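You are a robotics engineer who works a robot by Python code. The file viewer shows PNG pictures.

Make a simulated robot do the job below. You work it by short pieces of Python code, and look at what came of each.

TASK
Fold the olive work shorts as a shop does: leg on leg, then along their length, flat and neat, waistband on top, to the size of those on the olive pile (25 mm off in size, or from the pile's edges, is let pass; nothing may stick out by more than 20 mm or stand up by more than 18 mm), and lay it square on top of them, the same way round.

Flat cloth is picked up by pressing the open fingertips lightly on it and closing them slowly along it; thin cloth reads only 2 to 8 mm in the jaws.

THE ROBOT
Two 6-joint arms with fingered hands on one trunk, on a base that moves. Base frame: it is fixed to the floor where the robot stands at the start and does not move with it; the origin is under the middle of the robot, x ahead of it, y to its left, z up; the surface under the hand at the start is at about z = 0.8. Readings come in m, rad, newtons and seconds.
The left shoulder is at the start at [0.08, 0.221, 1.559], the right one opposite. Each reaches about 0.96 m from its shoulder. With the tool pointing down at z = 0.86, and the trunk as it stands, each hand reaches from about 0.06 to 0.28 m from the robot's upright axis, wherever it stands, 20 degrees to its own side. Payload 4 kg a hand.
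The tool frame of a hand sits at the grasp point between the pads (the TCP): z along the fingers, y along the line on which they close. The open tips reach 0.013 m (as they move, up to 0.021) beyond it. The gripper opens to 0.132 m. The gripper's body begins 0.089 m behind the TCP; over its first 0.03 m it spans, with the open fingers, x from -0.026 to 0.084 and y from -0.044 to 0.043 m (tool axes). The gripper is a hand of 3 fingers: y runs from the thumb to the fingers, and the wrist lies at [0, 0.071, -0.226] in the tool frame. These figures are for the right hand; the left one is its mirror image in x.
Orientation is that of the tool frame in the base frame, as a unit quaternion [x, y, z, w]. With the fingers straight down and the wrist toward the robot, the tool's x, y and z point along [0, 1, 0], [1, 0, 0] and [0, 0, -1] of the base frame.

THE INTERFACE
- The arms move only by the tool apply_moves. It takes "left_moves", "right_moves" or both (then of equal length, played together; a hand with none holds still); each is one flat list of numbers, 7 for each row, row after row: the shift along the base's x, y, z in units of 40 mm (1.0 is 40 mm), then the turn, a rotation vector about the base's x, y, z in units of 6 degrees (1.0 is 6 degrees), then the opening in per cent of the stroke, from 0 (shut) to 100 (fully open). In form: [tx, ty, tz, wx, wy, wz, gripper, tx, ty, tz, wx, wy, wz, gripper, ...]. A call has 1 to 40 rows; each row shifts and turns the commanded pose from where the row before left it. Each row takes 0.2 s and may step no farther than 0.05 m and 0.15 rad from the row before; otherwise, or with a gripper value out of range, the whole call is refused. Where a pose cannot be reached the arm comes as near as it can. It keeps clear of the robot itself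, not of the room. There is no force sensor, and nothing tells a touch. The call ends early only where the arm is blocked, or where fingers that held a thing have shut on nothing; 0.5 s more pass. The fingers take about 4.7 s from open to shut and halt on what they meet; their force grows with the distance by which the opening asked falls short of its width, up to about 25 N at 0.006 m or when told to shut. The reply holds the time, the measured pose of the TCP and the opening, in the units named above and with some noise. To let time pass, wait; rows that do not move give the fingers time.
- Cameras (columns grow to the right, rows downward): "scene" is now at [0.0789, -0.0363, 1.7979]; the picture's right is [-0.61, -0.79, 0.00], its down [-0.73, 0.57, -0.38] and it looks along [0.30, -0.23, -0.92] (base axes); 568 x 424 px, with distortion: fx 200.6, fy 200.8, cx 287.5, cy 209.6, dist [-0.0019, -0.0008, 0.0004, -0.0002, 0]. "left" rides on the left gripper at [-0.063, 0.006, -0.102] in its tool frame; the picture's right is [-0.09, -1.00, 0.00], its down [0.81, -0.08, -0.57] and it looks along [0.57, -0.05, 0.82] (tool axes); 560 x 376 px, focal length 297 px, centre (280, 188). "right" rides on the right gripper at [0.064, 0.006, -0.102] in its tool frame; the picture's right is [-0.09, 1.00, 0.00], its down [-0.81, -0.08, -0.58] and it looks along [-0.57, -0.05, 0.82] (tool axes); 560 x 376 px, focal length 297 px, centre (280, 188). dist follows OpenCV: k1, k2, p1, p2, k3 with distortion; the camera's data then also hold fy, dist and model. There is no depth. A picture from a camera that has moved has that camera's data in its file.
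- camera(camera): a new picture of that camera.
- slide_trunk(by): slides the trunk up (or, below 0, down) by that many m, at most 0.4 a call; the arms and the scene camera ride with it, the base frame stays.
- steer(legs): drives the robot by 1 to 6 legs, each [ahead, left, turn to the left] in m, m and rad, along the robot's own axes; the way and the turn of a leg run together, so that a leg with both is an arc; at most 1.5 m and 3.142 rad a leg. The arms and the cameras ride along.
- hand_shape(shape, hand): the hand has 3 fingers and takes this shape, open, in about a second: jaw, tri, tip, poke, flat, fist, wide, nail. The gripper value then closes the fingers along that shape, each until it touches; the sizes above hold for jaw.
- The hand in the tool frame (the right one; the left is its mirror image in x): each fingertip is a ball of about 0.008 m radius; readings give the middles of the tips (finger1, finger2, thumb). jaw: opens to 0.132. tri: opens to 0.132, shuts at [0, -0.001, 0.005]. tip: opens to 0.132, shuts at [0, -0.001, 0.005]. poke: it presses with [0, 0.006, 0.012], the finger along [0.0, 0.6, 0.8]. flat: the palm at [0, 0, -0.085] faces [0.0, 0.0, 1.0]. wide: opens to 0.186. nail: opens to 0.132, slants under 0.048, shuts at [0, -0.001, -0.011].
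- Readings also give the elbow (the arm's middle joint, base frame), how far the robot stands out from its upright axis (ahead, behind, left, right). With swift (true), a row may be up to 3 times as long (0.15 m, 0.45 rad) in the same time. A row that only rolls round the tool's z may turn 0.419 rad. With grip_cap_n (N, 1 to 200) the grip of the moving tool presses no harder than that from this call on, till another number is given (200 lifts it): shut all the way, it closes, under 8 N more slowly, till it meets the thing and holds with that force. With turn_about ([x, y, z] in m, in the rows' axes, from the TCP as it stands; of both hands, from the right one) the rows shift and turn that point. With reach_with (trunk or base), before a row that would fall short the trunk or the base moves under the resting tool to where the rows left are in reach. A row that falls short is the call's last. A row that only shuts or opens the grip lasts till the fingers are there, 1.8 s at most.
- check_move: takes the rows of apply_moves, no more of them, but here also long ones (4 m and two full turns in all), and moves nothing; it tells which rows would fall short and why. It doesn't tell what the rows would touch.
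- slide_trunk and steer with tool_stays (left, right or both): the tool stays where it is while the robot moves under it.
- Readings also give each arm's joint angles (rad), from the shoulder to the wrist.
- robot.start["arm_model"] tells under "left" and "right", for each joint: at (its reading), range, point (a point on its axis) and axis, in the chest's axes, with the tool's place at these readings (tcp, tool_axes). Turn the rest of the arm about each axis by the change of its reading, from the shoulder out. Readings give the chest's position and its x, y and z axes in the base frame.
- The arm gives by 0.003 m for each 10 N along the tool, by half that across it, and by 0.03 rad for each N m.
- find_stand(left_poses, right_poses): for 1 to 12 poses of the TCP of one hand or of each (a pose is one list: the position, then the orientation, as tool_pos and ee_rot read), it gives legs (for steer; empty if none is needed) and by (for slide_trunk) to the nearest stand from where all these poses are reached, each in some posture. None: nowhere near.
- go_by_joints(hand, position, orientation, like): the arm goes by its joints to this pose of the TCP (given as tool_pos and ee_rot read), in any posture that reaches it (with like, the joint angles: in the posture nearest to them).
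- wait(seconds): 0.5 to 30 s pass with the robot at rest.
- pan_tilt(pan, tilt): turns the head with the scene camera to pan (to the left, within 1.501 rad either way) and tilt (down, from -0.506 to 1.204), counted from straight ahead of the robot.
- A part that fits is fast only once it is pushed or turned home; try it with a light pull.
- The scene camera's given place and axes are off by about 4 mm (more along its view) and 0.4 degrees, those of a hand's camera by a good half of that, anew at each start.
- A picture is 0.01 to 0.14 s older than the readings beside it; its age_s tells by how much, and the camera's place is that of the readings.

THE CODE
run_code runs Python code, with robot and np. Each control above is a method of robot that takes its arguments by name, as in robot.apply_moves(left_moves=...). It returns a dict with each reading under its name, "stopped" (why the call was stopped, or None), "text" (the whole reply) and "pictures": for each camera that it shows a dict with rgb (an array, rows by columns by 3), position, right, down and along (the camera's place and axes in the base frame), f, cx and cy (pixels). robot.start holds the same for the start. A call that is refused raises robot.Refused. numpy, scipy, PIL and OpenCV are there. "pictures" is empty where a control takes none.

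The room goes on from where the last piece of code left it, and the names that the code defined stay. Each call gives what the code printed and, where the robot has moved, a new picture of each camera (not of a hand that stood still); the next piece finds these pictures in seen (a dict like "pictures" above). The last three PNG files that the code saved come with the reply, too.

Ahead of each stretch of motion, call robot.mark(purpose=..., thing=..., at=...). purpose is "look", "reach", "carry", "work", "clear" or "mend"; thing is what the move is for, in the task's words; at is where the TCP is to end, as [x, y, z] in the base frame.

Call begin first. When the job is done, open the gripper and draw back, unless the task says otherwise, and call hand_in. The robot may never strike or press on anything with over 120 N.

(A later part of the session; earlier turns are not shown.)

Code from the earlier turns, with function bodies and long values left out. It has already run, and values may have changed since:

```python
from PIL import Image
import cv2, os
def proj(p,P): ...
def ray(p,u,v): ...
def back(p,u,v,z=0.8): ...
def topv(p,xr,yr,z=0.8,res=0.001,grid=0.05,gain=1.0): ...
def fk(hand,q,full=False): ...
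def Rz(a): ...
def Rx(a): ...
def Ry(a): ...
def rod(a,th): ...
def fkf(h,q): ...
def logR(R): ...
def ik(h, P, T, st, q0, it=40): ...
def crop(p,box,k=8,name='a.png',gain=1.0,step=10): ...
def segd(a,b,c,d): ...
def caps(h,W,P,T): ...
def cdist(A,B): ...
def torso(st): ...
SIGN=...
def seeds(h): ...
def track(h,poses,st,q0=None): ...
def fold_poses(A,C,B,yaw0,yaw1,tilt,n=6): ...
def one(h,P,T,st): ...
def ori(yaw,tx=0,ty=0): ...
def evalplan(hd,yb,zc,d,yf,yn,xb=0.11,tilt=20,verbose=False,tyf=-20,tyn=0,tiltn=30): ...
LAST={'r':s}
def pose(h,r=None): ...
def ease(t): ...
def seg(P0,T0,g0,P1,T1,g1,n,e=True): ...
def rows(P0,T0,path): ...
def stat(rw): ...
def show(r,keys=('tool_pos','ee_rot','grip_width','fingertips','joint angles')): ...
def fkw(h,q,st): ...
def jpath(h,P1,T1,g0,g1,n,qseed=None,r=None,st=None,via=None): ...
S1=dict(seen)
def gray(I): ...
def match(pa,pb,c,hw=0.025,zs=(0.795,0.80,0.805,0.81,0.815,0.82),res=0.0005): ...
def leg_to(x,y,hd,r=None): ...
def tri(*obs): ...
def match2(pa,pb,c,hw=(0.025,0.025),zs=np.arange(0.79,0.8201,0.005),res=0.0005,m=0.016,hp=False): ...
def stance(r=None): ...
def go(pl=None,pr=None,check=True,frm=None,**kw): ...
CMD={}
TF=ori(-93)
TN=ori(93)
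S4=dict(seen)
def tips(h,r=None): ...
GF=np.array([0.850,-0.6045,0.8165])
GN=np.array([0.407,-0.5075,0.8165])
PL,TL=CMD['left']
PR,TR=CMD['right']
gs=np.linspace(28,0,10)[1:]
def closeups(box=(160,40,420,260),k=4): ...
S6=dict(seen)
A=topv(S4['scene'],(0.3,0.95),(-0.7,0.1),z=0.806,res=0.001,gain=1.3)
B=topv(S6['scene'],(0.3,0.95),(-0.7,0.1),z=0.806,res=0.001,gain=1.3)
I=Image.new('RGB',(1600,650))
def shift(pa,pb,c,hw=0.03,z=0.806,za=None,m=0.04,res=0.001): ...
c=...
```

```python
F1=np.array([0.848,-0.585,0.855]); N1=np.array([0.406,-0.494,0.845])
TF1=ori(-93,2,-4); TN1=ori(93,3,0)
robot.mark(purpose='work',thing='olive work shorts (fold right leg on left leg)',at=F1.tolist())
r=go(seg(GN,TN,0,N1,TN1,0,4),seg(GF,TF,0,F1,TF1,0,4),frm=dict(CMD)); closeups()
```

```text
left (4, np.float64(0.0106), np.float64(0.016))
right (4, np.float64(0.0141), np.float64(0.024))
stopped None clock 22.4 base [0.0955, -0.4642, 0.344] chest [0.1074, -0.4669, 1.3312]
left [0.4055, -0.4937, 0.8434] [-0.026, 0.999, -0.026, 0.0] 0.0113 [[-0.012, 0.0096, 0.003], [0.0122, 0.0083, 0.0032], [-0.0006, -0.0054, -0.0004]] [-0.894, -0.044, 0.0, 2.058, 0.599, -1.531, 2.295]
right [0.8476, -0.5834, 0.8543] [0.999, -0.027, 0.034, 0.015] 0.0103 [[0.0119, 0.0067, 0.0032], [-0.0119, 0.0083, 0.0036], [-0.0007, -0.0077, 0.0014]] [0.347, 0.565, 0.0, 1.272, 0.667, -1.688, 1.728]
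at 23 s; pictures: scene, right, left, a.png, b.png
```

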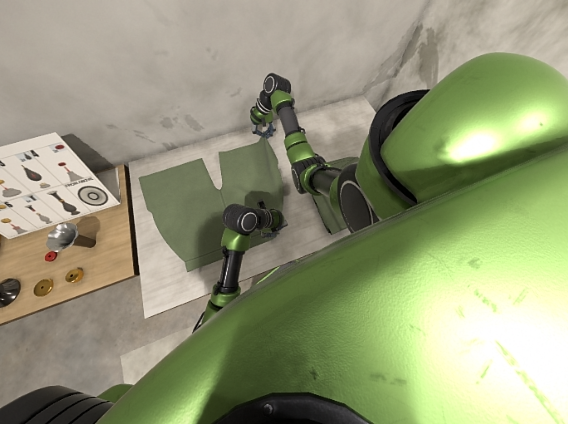

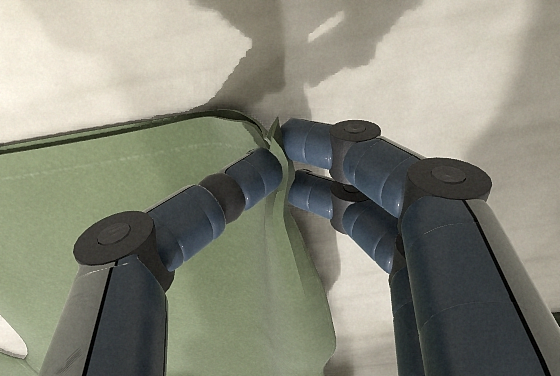

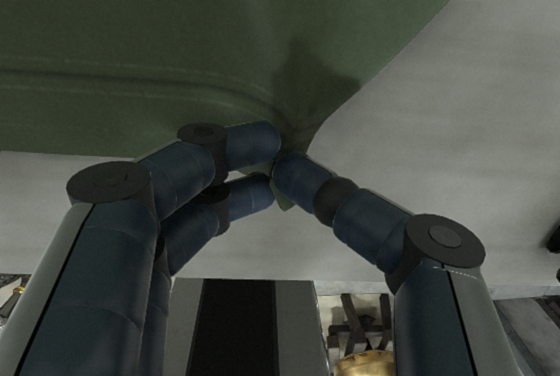

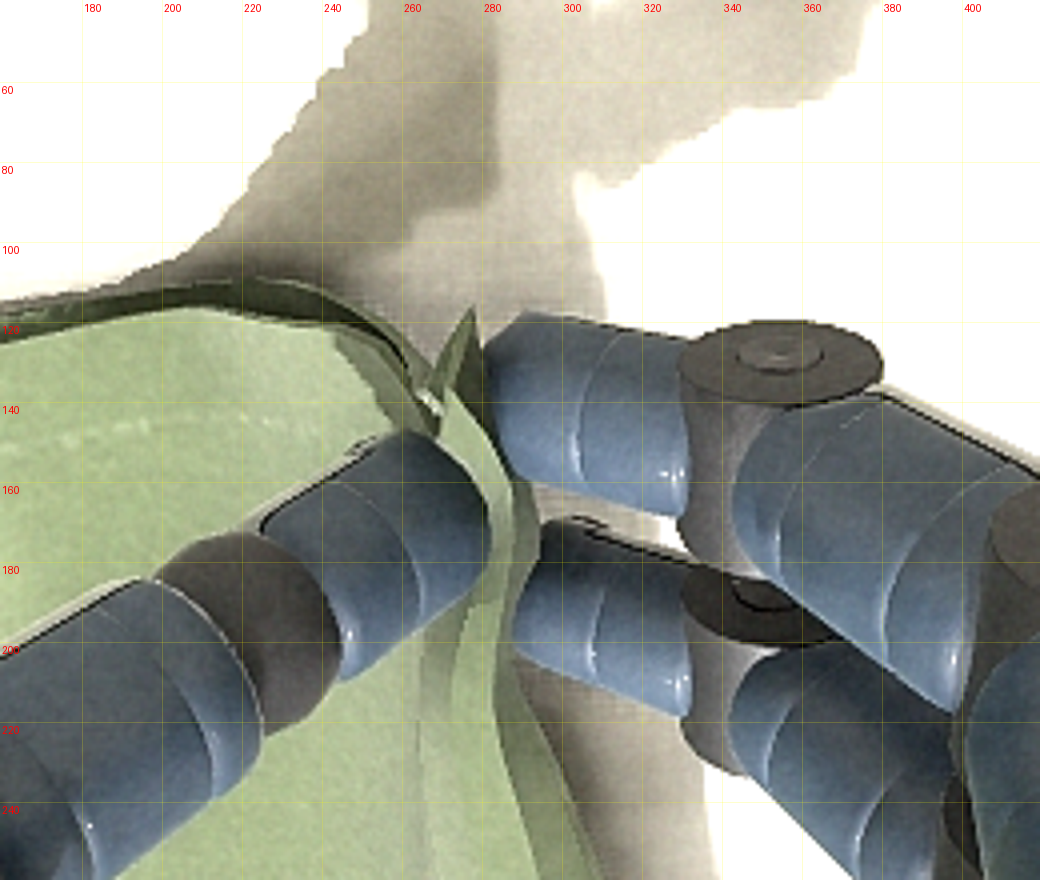

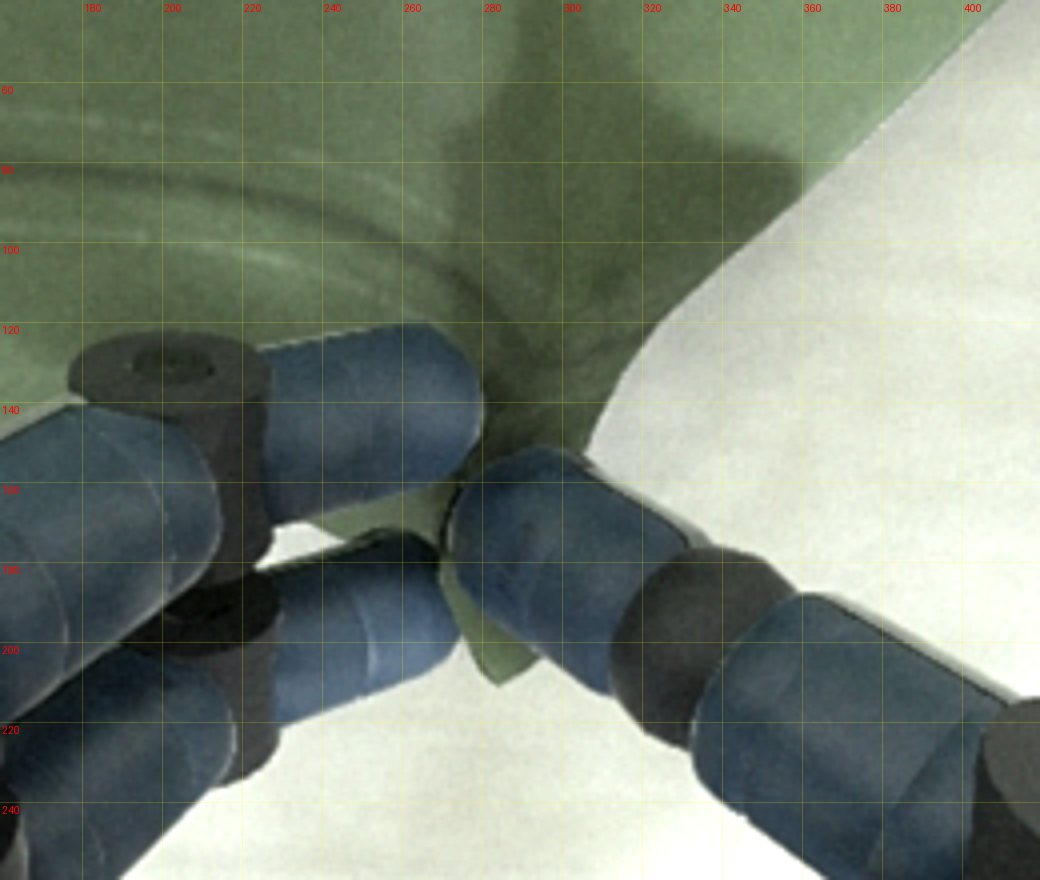

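```python
F2=np.array([0.835,-0.445,1.0]); N2=np.array([0.399,-0.467,0.885])
TF2=ori(-93,10,-20); TN2=ori(93,14,0)
F4=np.array([0.819,-0.045,0.83]); N4=np.array([0.391,-0.19,0.83])
TF4=ori(-88,20,-12); TN4=ori(93,30,0)
st=stance(); st2=(st[0],st[1]+0.23,st[2],st[3])
qF=LAST['r']['right_joint angles']; qN=LAST['r']['left_joint angles']
for nm,S_,PF,TF_,PN,TN_ in(('2',st,F2,TF2,N2,TN2),('4',st2,F4,TF4,N4,TN4),('5',st2,F4+[0,0.04,0],TF4,N4+[0,0.045,0],TN4)):
    qF,e,WF,mg=ik('right',PF,TF_,S_,qF,80); qN,e2,WN,mg2=ik('left',PN,TN_,S_,qN,80)
    print(nm,np.round(qF,2),round(e,4),np.round(qN,2),round(e2,4),'aa',round(cdist(caps('right',WF,PF,TF_),caps('left',WN,PN,TN_)),3),'sign',round(cdist(caps('right',WF,PF,TF_),SIGN),3))
robot.mark(purpose='work',thing='olive work shorts (fold right leg on left leg)',at=F2.tolist())
r=go(seg(N1,TN1,0,N2,TN2,0,10),seg(F1,TF1,0,F2,TF2,0,10),frm=dict(CMD))
```

```text
2 [ 0.01  0.57  0.    1.67  0.38 -1.7   2.01] 0.0 [-0.71 -0.12  0.    2.2   0.84 -1.58  2.23] 0.0 aa 0.053 sign 0.483
4 [-0.29  0.83  0.    0.72  0.19 -1.2   2.11] 0.0 [-0.39 -0.26  0.    2.04  1.21 -1.56  1.82] 0.0 aa 0.118 sign 0.056
5 [-0.34  1.07  0.    0.25  0.19 -0.97  2.11] 0.0001 [-0.23 -0.26  0.    2.04  1.24 -1.71  1.77] 0.0 aa 0.184 sign 0.016
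left (10, np.float64(0.0063), np.float64(0.025))
right (10, np.float64(0.026), np.float64(0.04))
stopped None clock 25.2 base [0.0955, -0.4641, 0.344] chest [0.107, -0.4662, 1.3312]
left [0.3986, -0.4673, 0.8838] [-0.027, 0.992, -0.122, -0.003] 0.011 [[-0.012, 0.0096, 0.003], [0.0122, 0.0083, 0.0032], [-0.0006, -0.0054, -0.0004]] [-0.721, -0.117, 0.0, 2.197, 0.833, -1.564, 2.225]
right [0.834, -0.4435, 0.9995] [0.98, -0.04, 0.175, 0.081] 0.0103 [[0.0119, 0.0067, 0.0032], [-0.0119, 0.0083, 0.0036], [-0.0007, -0.0077, 0.0014]] [0.012, 0.571, 0.0, 1.688, 0.372, -1.709, 2.012]
at 25 s; pictures: scene, right, left
```

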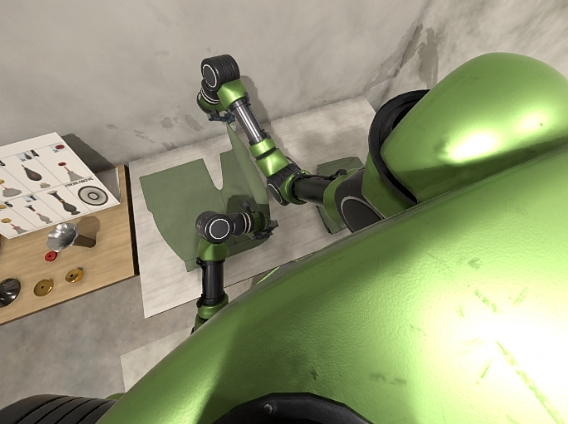

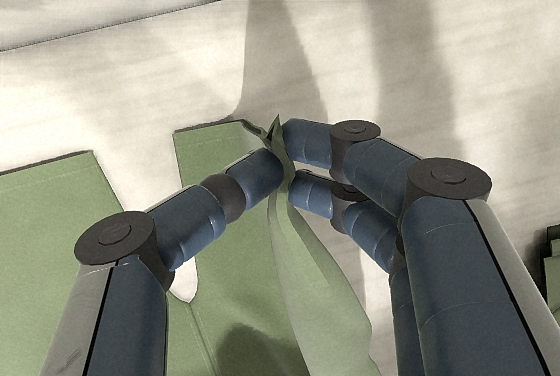

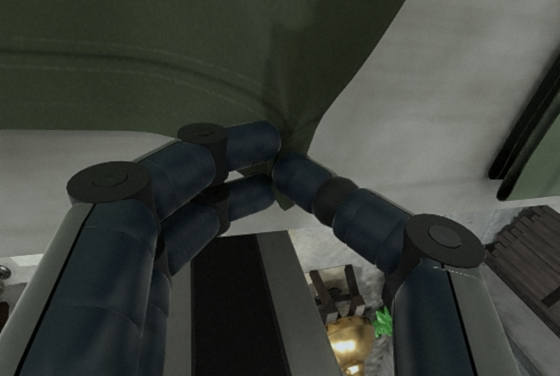

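```python
b=LAST['r']['robot x, y, heading']
lg=leg_to(b[0]-0.003,b[1]+0.232,b[2]); print(lg)
robot.mark(purpose='work',thing='olive work shorts (fold right leg on left leg)',at=[0.831,-0.212,1.0])
r=robot.steer(legs=[lg]); show(r)
```

```text
[0.07541902088599069, 0.21941962375457325, 0.0]
stopped None clock 27.9 base [0.0933, -0.2325, 0.343] chest [0.0984, -0.2318, 1.3307]
left [0.3933, -0.2368, 0.8836] [-0.026, 0.992, -0.122, -0.004] 0.011 [[-0.012, 0.0096, 0.003], [0.0122, 0.0083, 0.0032], [-0.0006, -0.0054, -0.0004]] [-0.726, -0.108, 0.0, 2.187, 0.829, -1.566, 2.231]
right [0.8289, -0.2147, 0.9988] [0.98, -0.041, 0.176, 0.081] 0.0103 [[0.0119, 0.0067, 0.0032], [-0.0119, 0.0083, 0.0036], [0.0004, -0.0066, 0.0014]] [0.019, 0.572, 0.0, 1.679, 0.379, -1.705, 2.005]
at 28 s; pictures: scene, right, left
```

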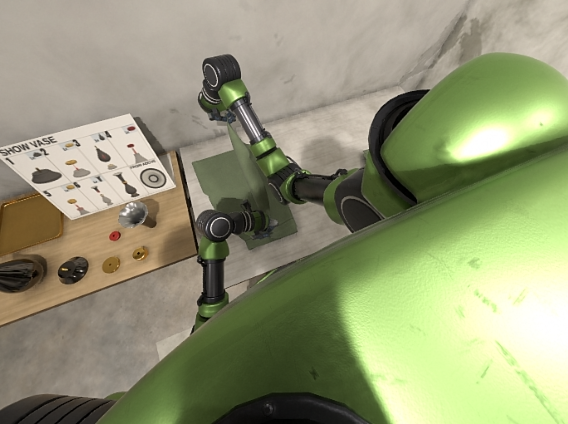

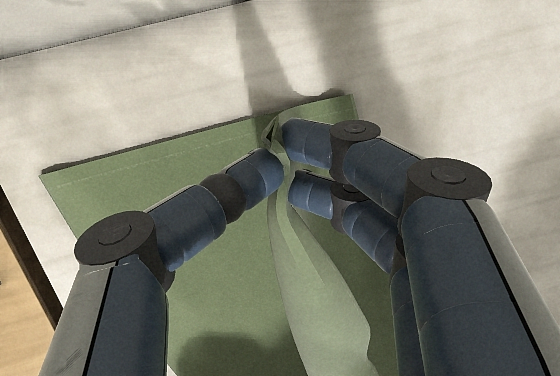

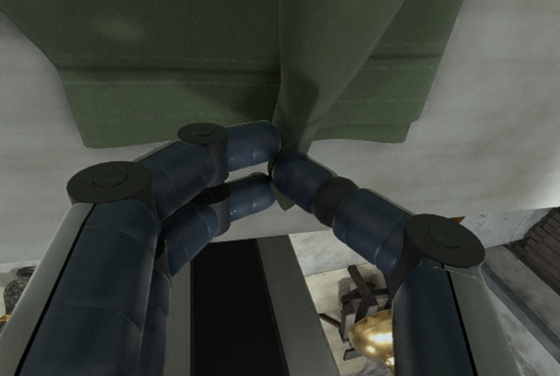

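```python
S7=dict(seen)
topv(S7['right'],(0.55,0.95),(-0.45,0.1),z=0.808,res=0.0005,grid=0.02).save('a.png')
topv(S7['left'],(0.28,0.55),(-0.45,0.0),z=0.808,res=0.0004,gain=1.8,grid=0.02).save('b.png')
crop(S7['scene'],(170,100,320,260),7,'c.png',1.4)
```

```text
at 28 s; pictures: a.png, b.png, c.png
```

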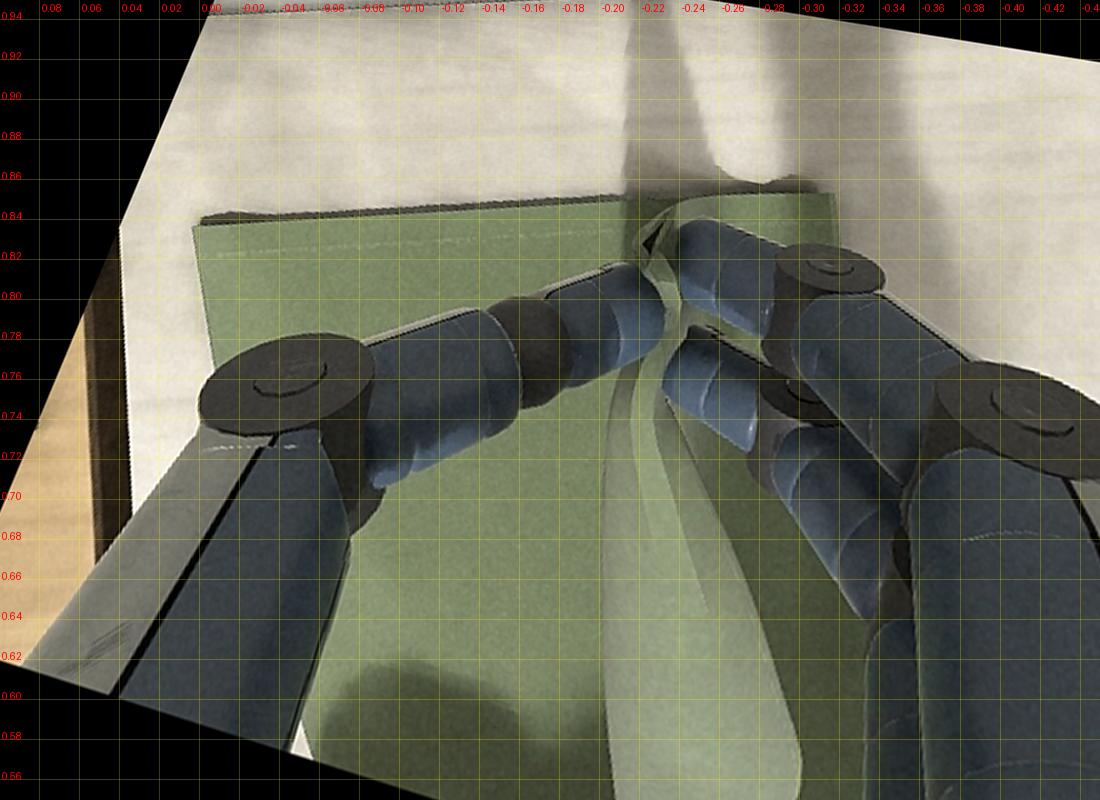

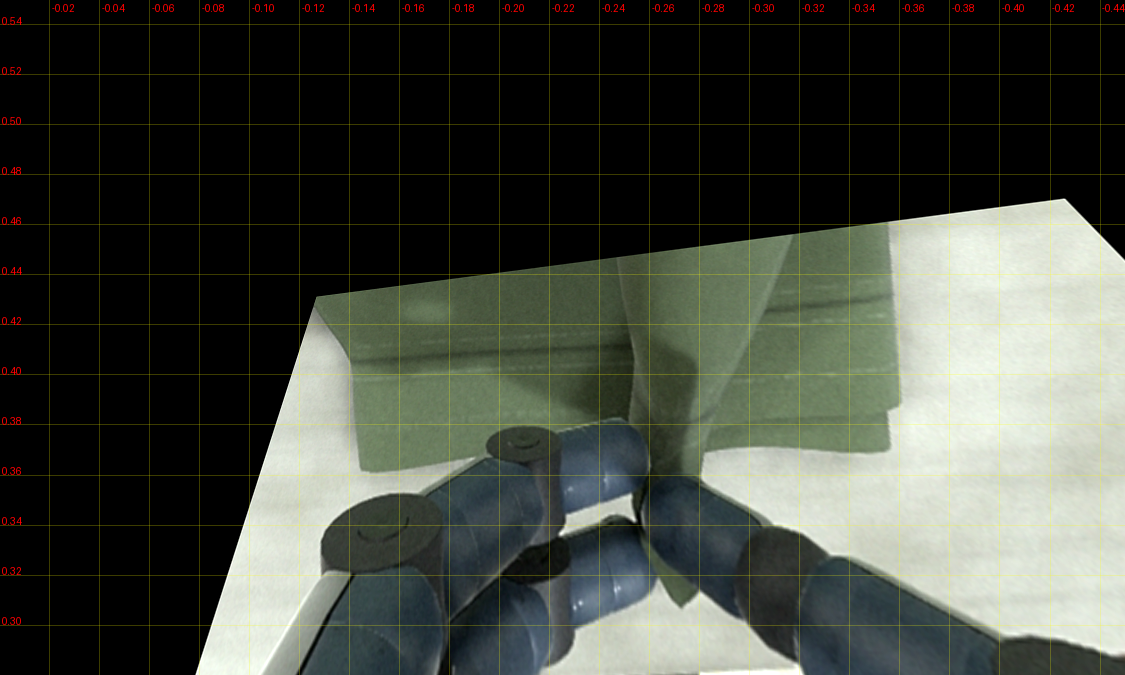

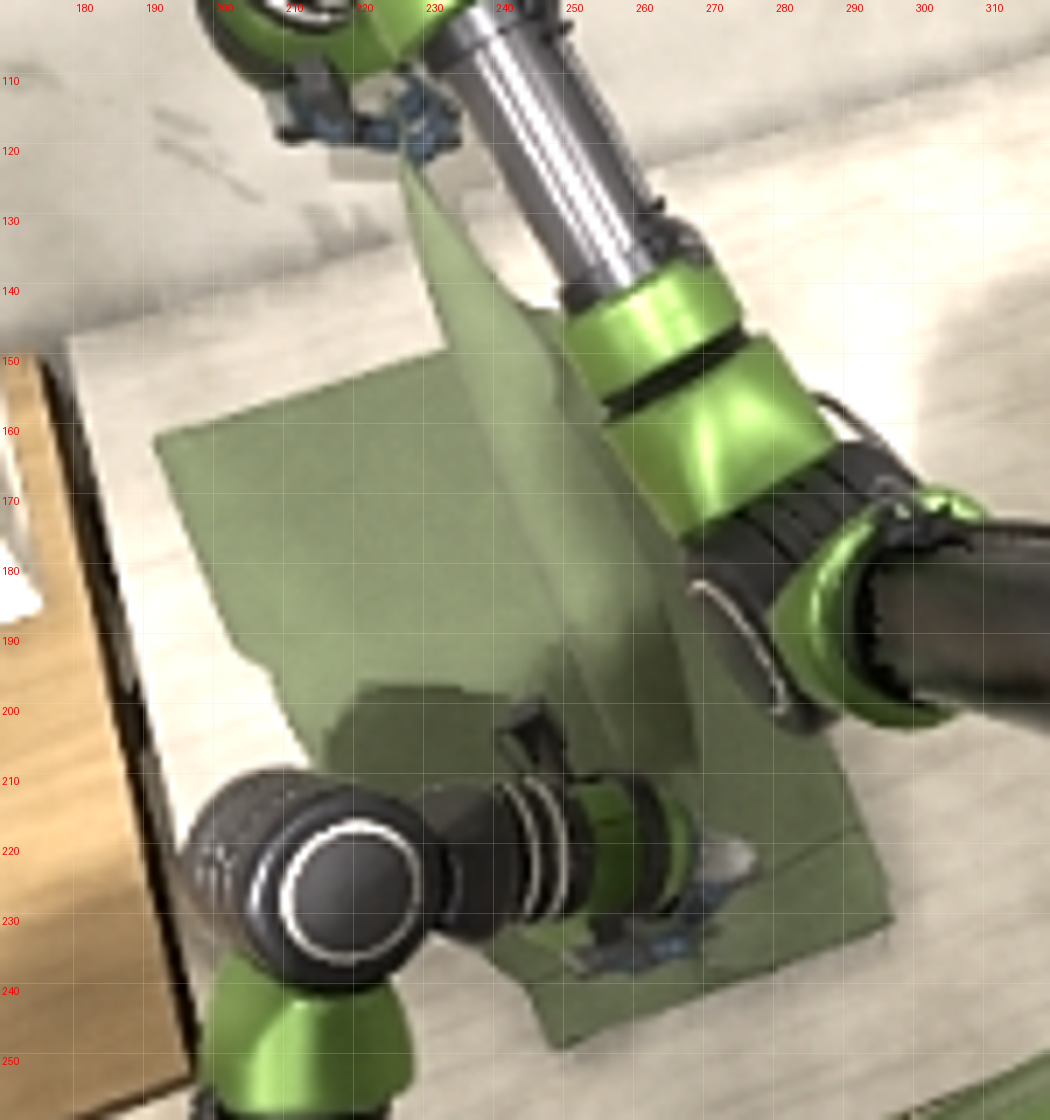

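```python
def intool(S_,h,r,u,v,xt):
    P,T=pose(h,r); p=S_[h]; o=T.T@(np.asarray(p['position'])-P); d=T.T@ray(p,u,v); return np.round(o+d*(xt-o[0])/d[0],4)
r7=LAST['r']
print('closed f1 distal',intool(S7,'right',r7,355,131,0.022),'mid',intool(S7,'right',r7,448,176,0.023))
print('closed thumb mid',intool(S7,'right',r7,115,232,0.011),'distal',intool(S7,'right',r7,224,197,0.006))
print('28% f1 distal',intool(S7,'right',r7,407,127,0.022),'mid',intool(S7,'right',r7,502,178,0.023),'thumb mid',intool(S7,'right',r7,73,243,0.011))
print('open f1 distal',intool(S7,'right',r7,514,125,0.022))
```

```text
closed f1 distal [ 0.022   0.026  -0.0148] mid [ 0.023   0.0412 -0.0448]
closed thumb mid [ 0.011  -0.0445 -0.0427] distal [ 0.006  -0.0182 -0.0232]
28% f1 distal [ 0.022   0.0422 -0.015 ] mid [ 0.023   0.0518 -0.0471] thumb mid [ 0.011  -0.0546 -0.046 ]
open f1 distal [ 0.022   0.0717 -0.0197]
at 28 s; pictures: none, as the robot has not moved
```

```python
F4=np.array([0.818,-0.043,0.829]); N4=np.array([0.389,-0.188,0.830])
TF4=ori(-88,24,-14); TN4=ori(93,35,0)
st=stance()
qF,e,WF,mg=ik('right',F4,TF4,st,LAST['r']['right_joint angles'],80); print(np.round(qF,2),e,'sign',round(cdist(caps('right',WF,F4,TF4),SIGN),3))
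PL,TL=pose('left'); PR,TR=pose('right')
def arc(p,b):
    n=len(p); return [(P+np.array(b)*np.sin(np.pi*(i+1)/n),T,g) for i,(P,T,g) in enumerate(p)]
pl=arc(seg(PL,TL,0,N4,TN4,0,13),[0,0.002,0.002]); pr=arc(seg(PR,TR,0,F4,TF4,0,13),[0,0.004,0.004])
robot.mark(purpose='work',thing='olive work shorts (fold right leg on left leg)',at=F4.tolist())
r=go(pl,pr)
```

```text
[-0.31  0.89  0.    0.6   0.1  -1.15  2.14] 4.400192116658721e-05 sign 0.046
left (13, np.float64(0.0073), np.float64(0.037))
right (13, np.float64(0.0241), np.float64(0.029))
stopped None clock 31.0 base [0.0933, -0.2325, 0.341] chest [0.0979, -0.2309, 1.3307]
left [0.3889, -0.1877, 0.8307] [-0.026, 0.953, -0.301, -0.008] 0.0108 [[-0.012, 0.0096, 0.003], [0.0122, 0.0083, 0.0032], [0.0009, -0.005, 0.0003]] [-0.36, -0.248, 0.0, 1.984, 1.306, -1.562, 1.768]
right [0.8188, -0.0417, 0.8288] [0.971, -0.011, 0.118, 0.209] 0.0103 [[0.0119, 0.0067, 0.0032], [-0.0119, 0.0083, 0.0036], [0.0001, -0.0069, 0.0004]] [-0.311, 0.881, 0.0, 0.625, 0.091, -1.155, 2.142]
at 31 s; pictures: scene, right, left
```

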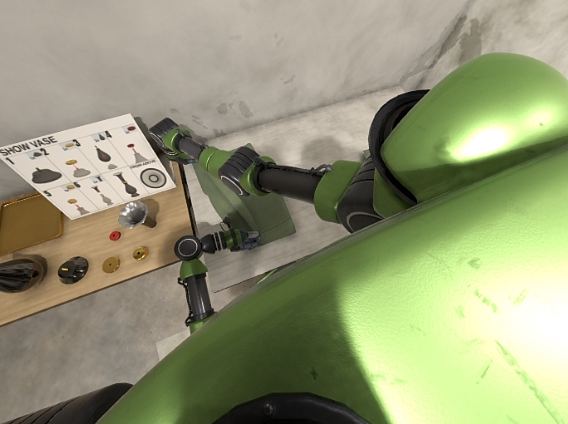

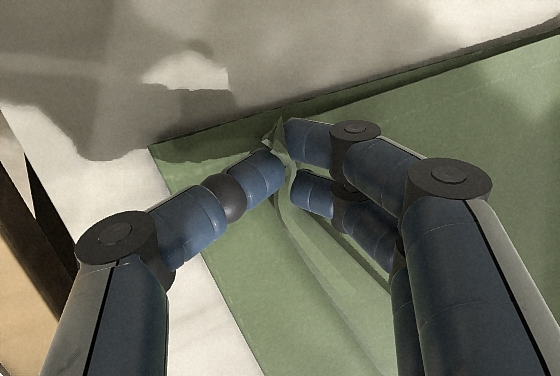

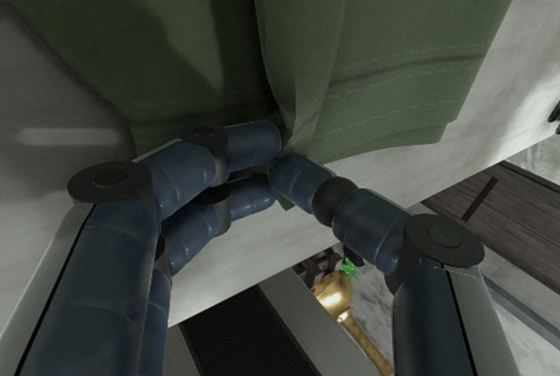

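```python
S8=dict(seen)
topv(S8['right'],(0.55,0.90),(-0.35,0.08),z=0.81,res=0.0004,grid=0.02).save('a.png')
topv(S8['left'],(0.30,0.55),(-0.42,-0.08),z=0.812,res=0.0003,gain=1.8,grid=0.02).save('b.png')
crop(S8['scene'],(170,130,320,270),8,'c.png',1.5)
```

```text
at 31 s; pictures: a.png, b.png, c.png
```

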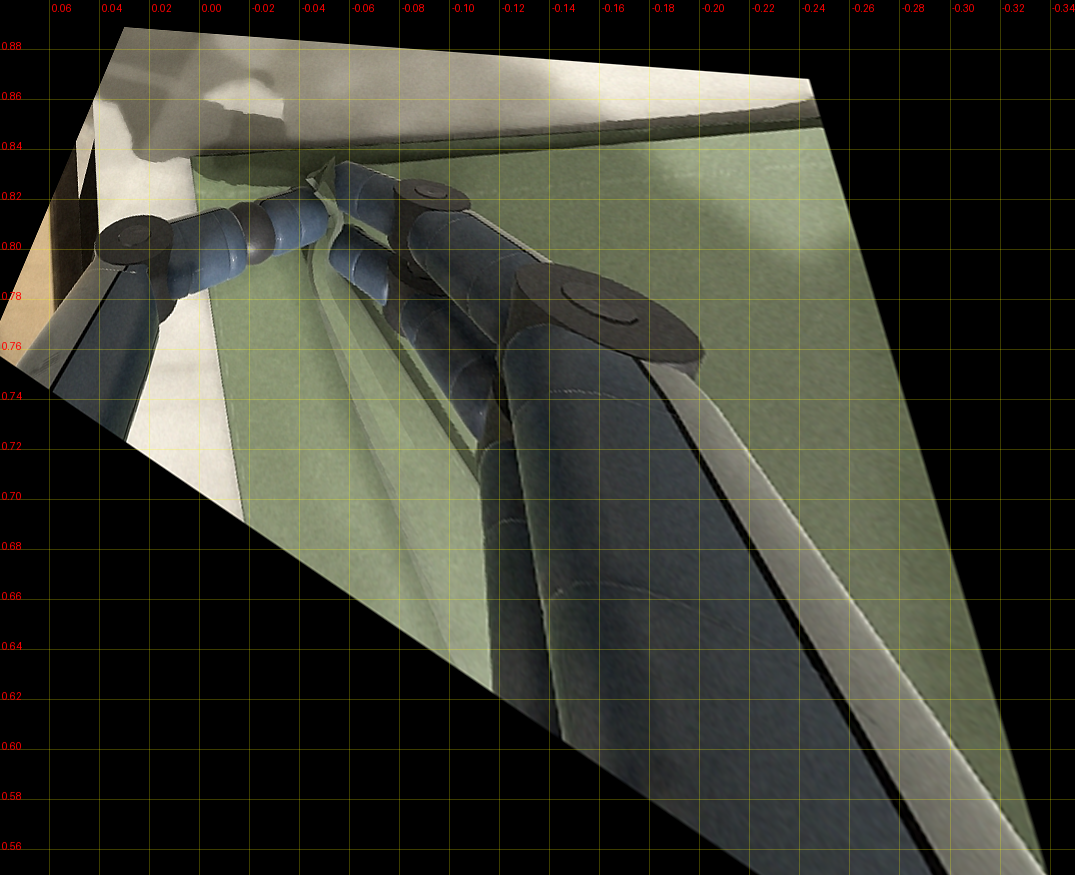

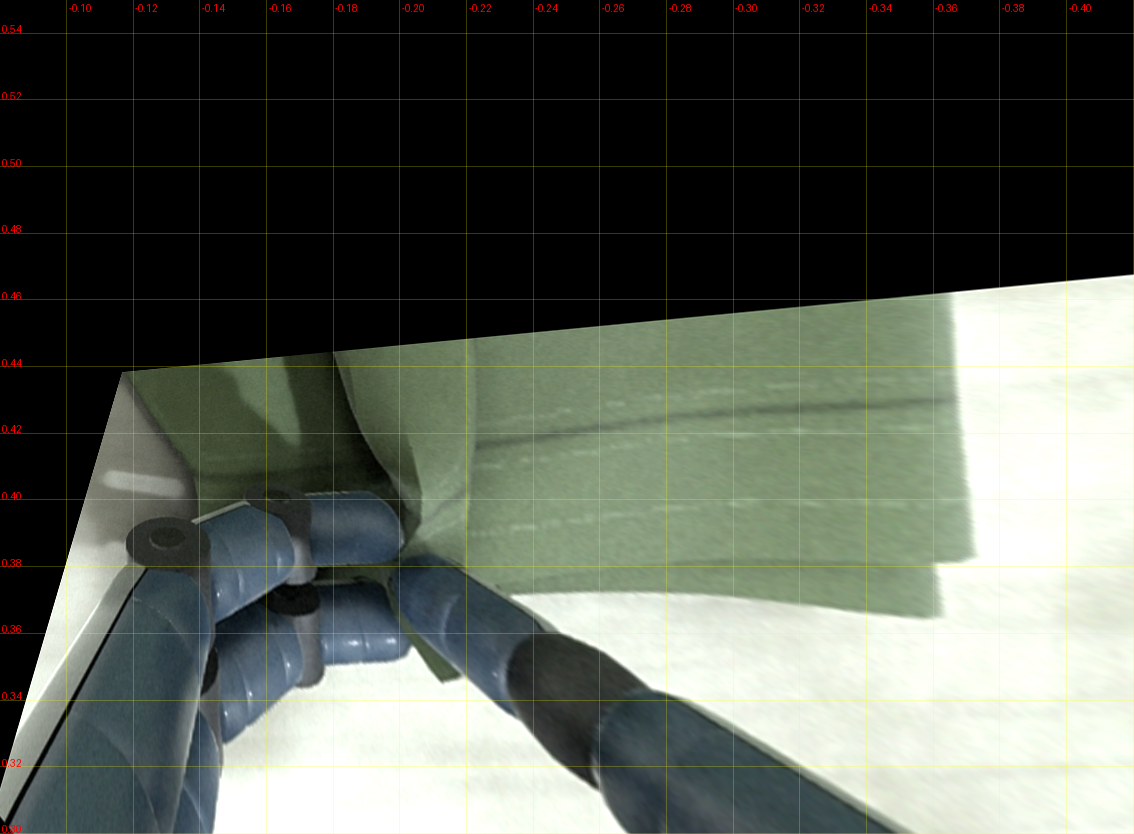

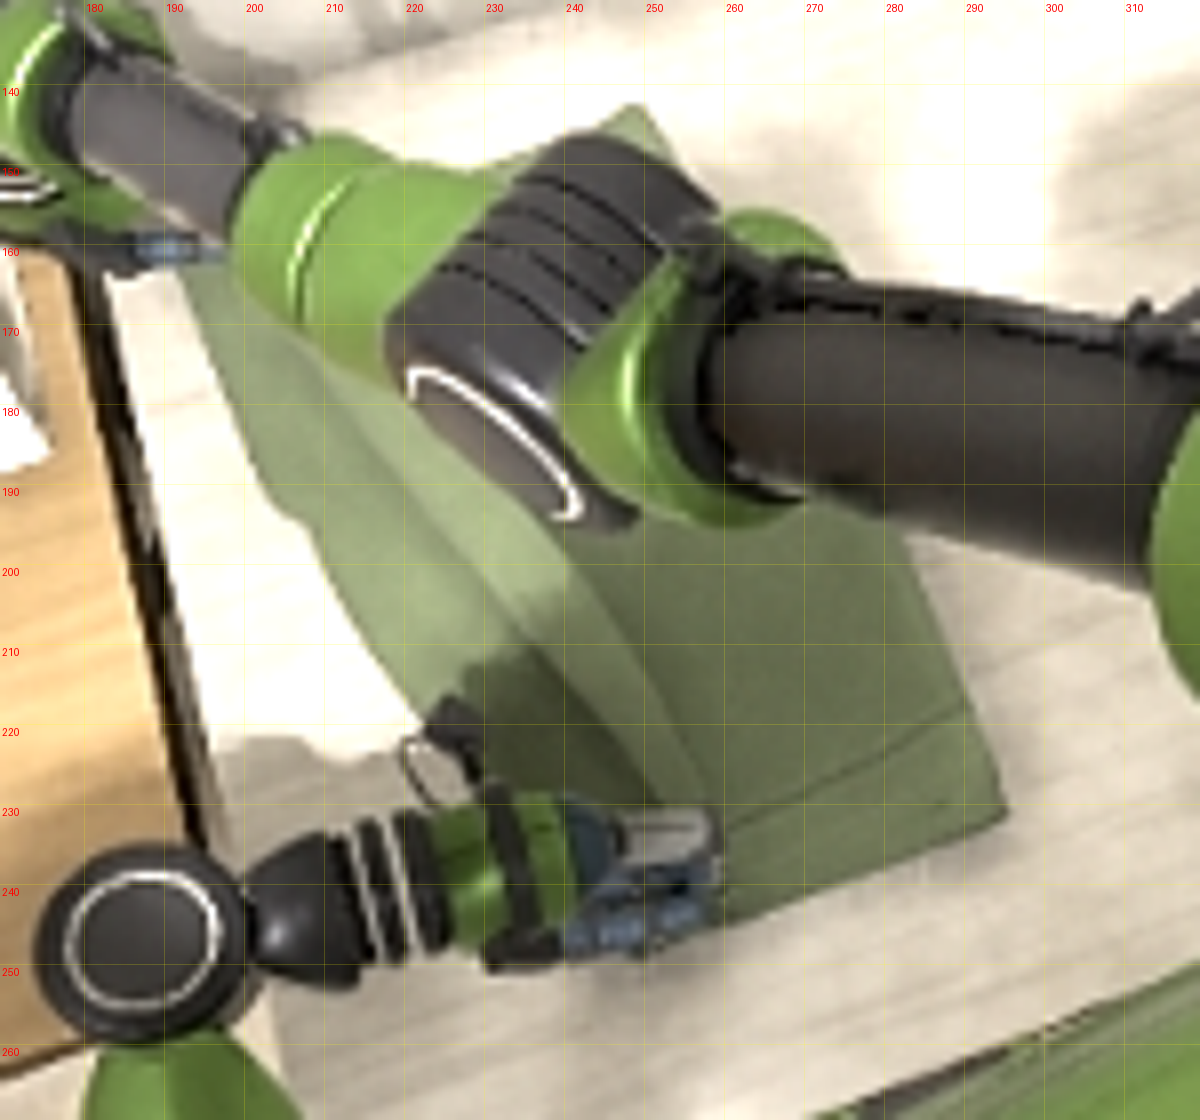

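```python
sc=S8['scene']
print('Lhem lower in scene S7',np.round(back(S7['scene'],191.3,162,0.81),4),' (hand cam 0.837,0.003)')
print('Lwaist lower in scene S7',np.round(back(S7['scene'],249,249.7,0.812),4),' (hand cam 0.364,-0.146)')
for z in(0.808,0.815,0.825): print(z,'inner hem',np.round(back(sc,249,142.3,z),4),'fold waist',np.round(back(sc,295.7,231,z),4))
crop(S8['left'],(380,0,520,180),6,'a.png',2.0)
crop(S7['left'],(360,0,480,170),6,'b.png',2.0)
```

```text
Lhem lower in scene S7 [0.8312 0.0039 0.81  ]  (hand cam 0.837,0.003)
Lwaist lower in scene S7 [ 0.3658 -0.1483  0.812 ]  (hand cam 0.364,-0.146)
0.808 inner hem [ 0.8603 -0.2702  0.808 ] fold waist [ 0.3807 -0.3391  0.808 ]
0.815 inner hem [ 0.854  -0.2699  0.815 ] fold waist [ 0.3789 -0.3382  0.815 ]
0.825 inner hem [ 0.8451 -0.2695  0.825 ] fold waist [ 0.3762 -0.3369  0.825 ]
at 31 s; pictures: a.png, b.png
```

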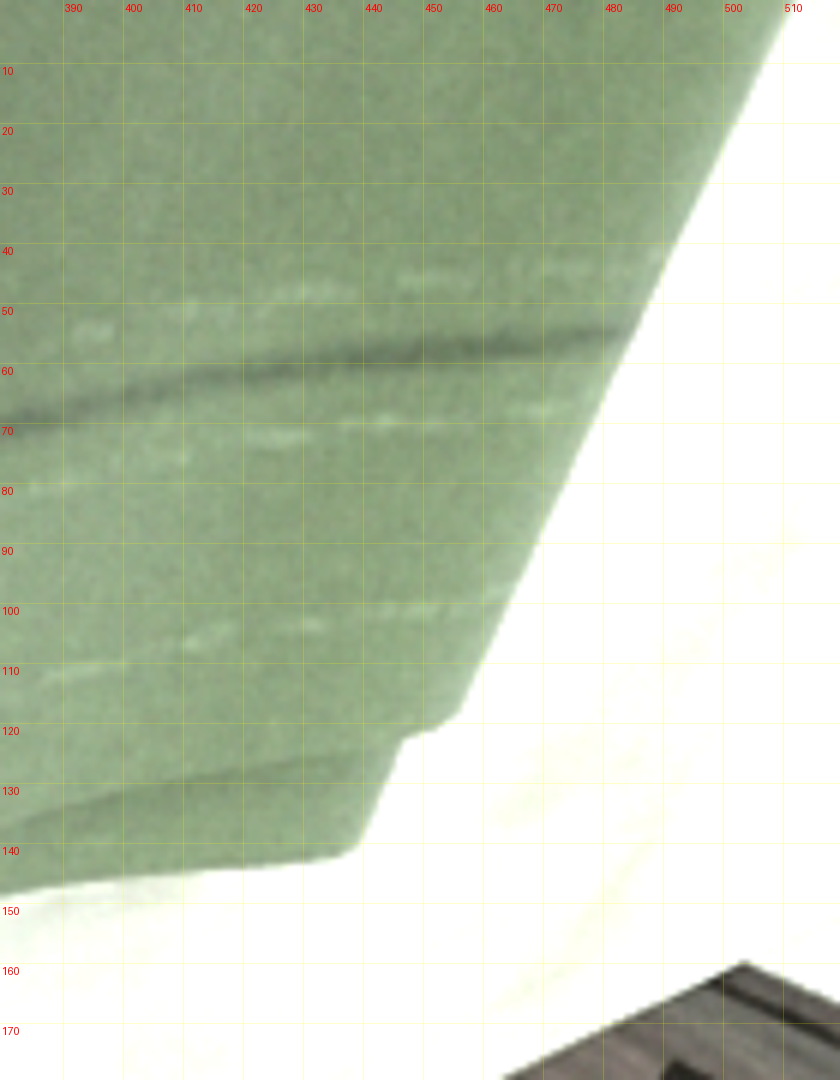

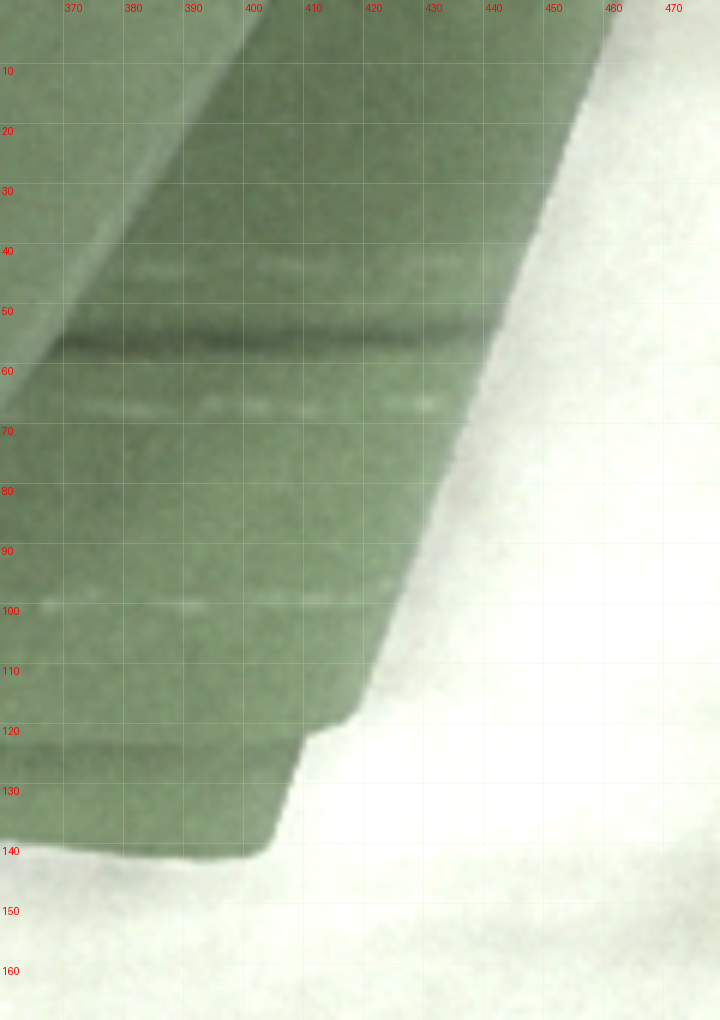

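```python
F5=F4+[0,0.012,0.004]; N5=N4+[0,0.012,0.005]
TF5=ori(-88,18,-14); TN5=ori(93,26,0)
robot.mark(purpose='clear',thing='olive work shorts (let go of the right leg)',at=F5.tolist())
r=go(seg(N4,TN4,4,N5,TN5,28,6,False),seg(F4,TF4,4,F5,TF5,28,6,False),frm=dict(CMD)); print(tips('left'),tips('right'))
```

```text
left (6, np.float64(0.0022), np.float64(0.026))
right (6, np.float64(0.0021), np.float64(0.017))
stopped None clock 33.4 base [0.0933, -0.2325, 0.343] chest [0.0979, -0.231, 1.3307]
left [0.3886, -0.1763, 0.8352] [-0.026, 0.973, -0.228, -0.003] 0.0365 [[-0.0125, 0.0249, 0.0048], [0.0123, 0.0265, 0.0048], [-0.0003, -0.0276, 0.004]] [-0.403, -0.241, 0.0, 2.07, 1.145, -1.583, 1.862]
right [0.8183, -0.0303, 0.8332] [0.98, -0.002, 0.119, 0.157] 0.0365 [[0.0116, 0.0262, 0.0048], [-0.0127, 0.0255, 0.0053], [-0.0004, -0.0283, 0.0036]] [-0.295, 0.827, 0.0, 0.744, 0.192, -1.168, 2.091]
[[0.3998, -0.1555, 0.8196], [0.375, -0.1553, 0.8194], [0.3904, -0.2028, 0.8439]] [[0.8296, -0.0563, 0.8395], [0.8061, -0.0566, 0.8332], [0.8199, -0.0045, 0.8211]]
at 33 s; pictures: scene, right, left
```

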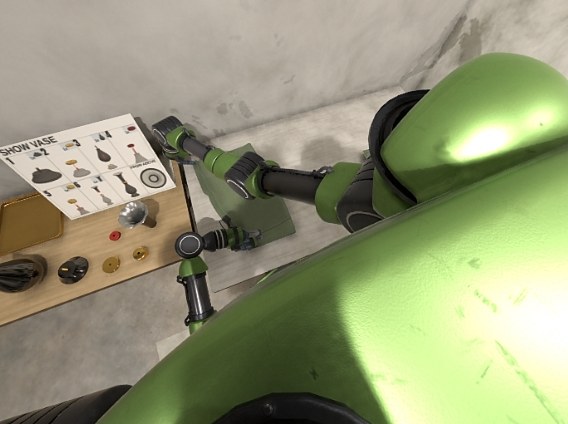

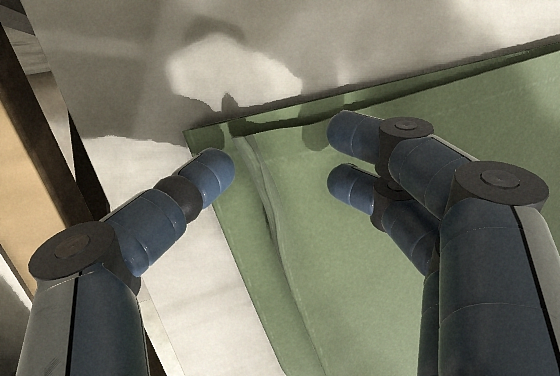

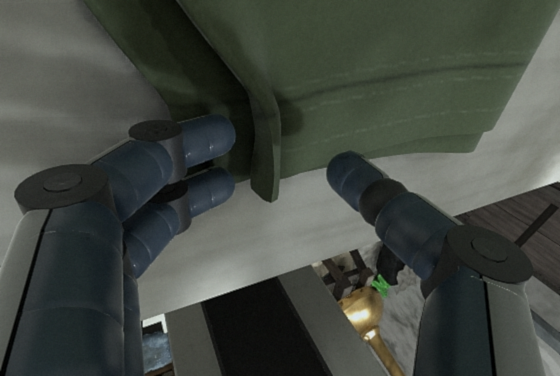

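```python
S9=dict(seen)
crop(S9['right'],(160,80,400,376),4,'a.png',1.4,20)
crop(S9['left'],(120,0,400,240),5,'b.png',2.3,20)
topv(S9['right'],(0.60,0.88),(-0.2,0.06),z=0.812,res=0.0003,grid=0.02,gain=1.2).save('c.png')
```

```text
at 33 s; pictures: a.png, b.png, c.png
```

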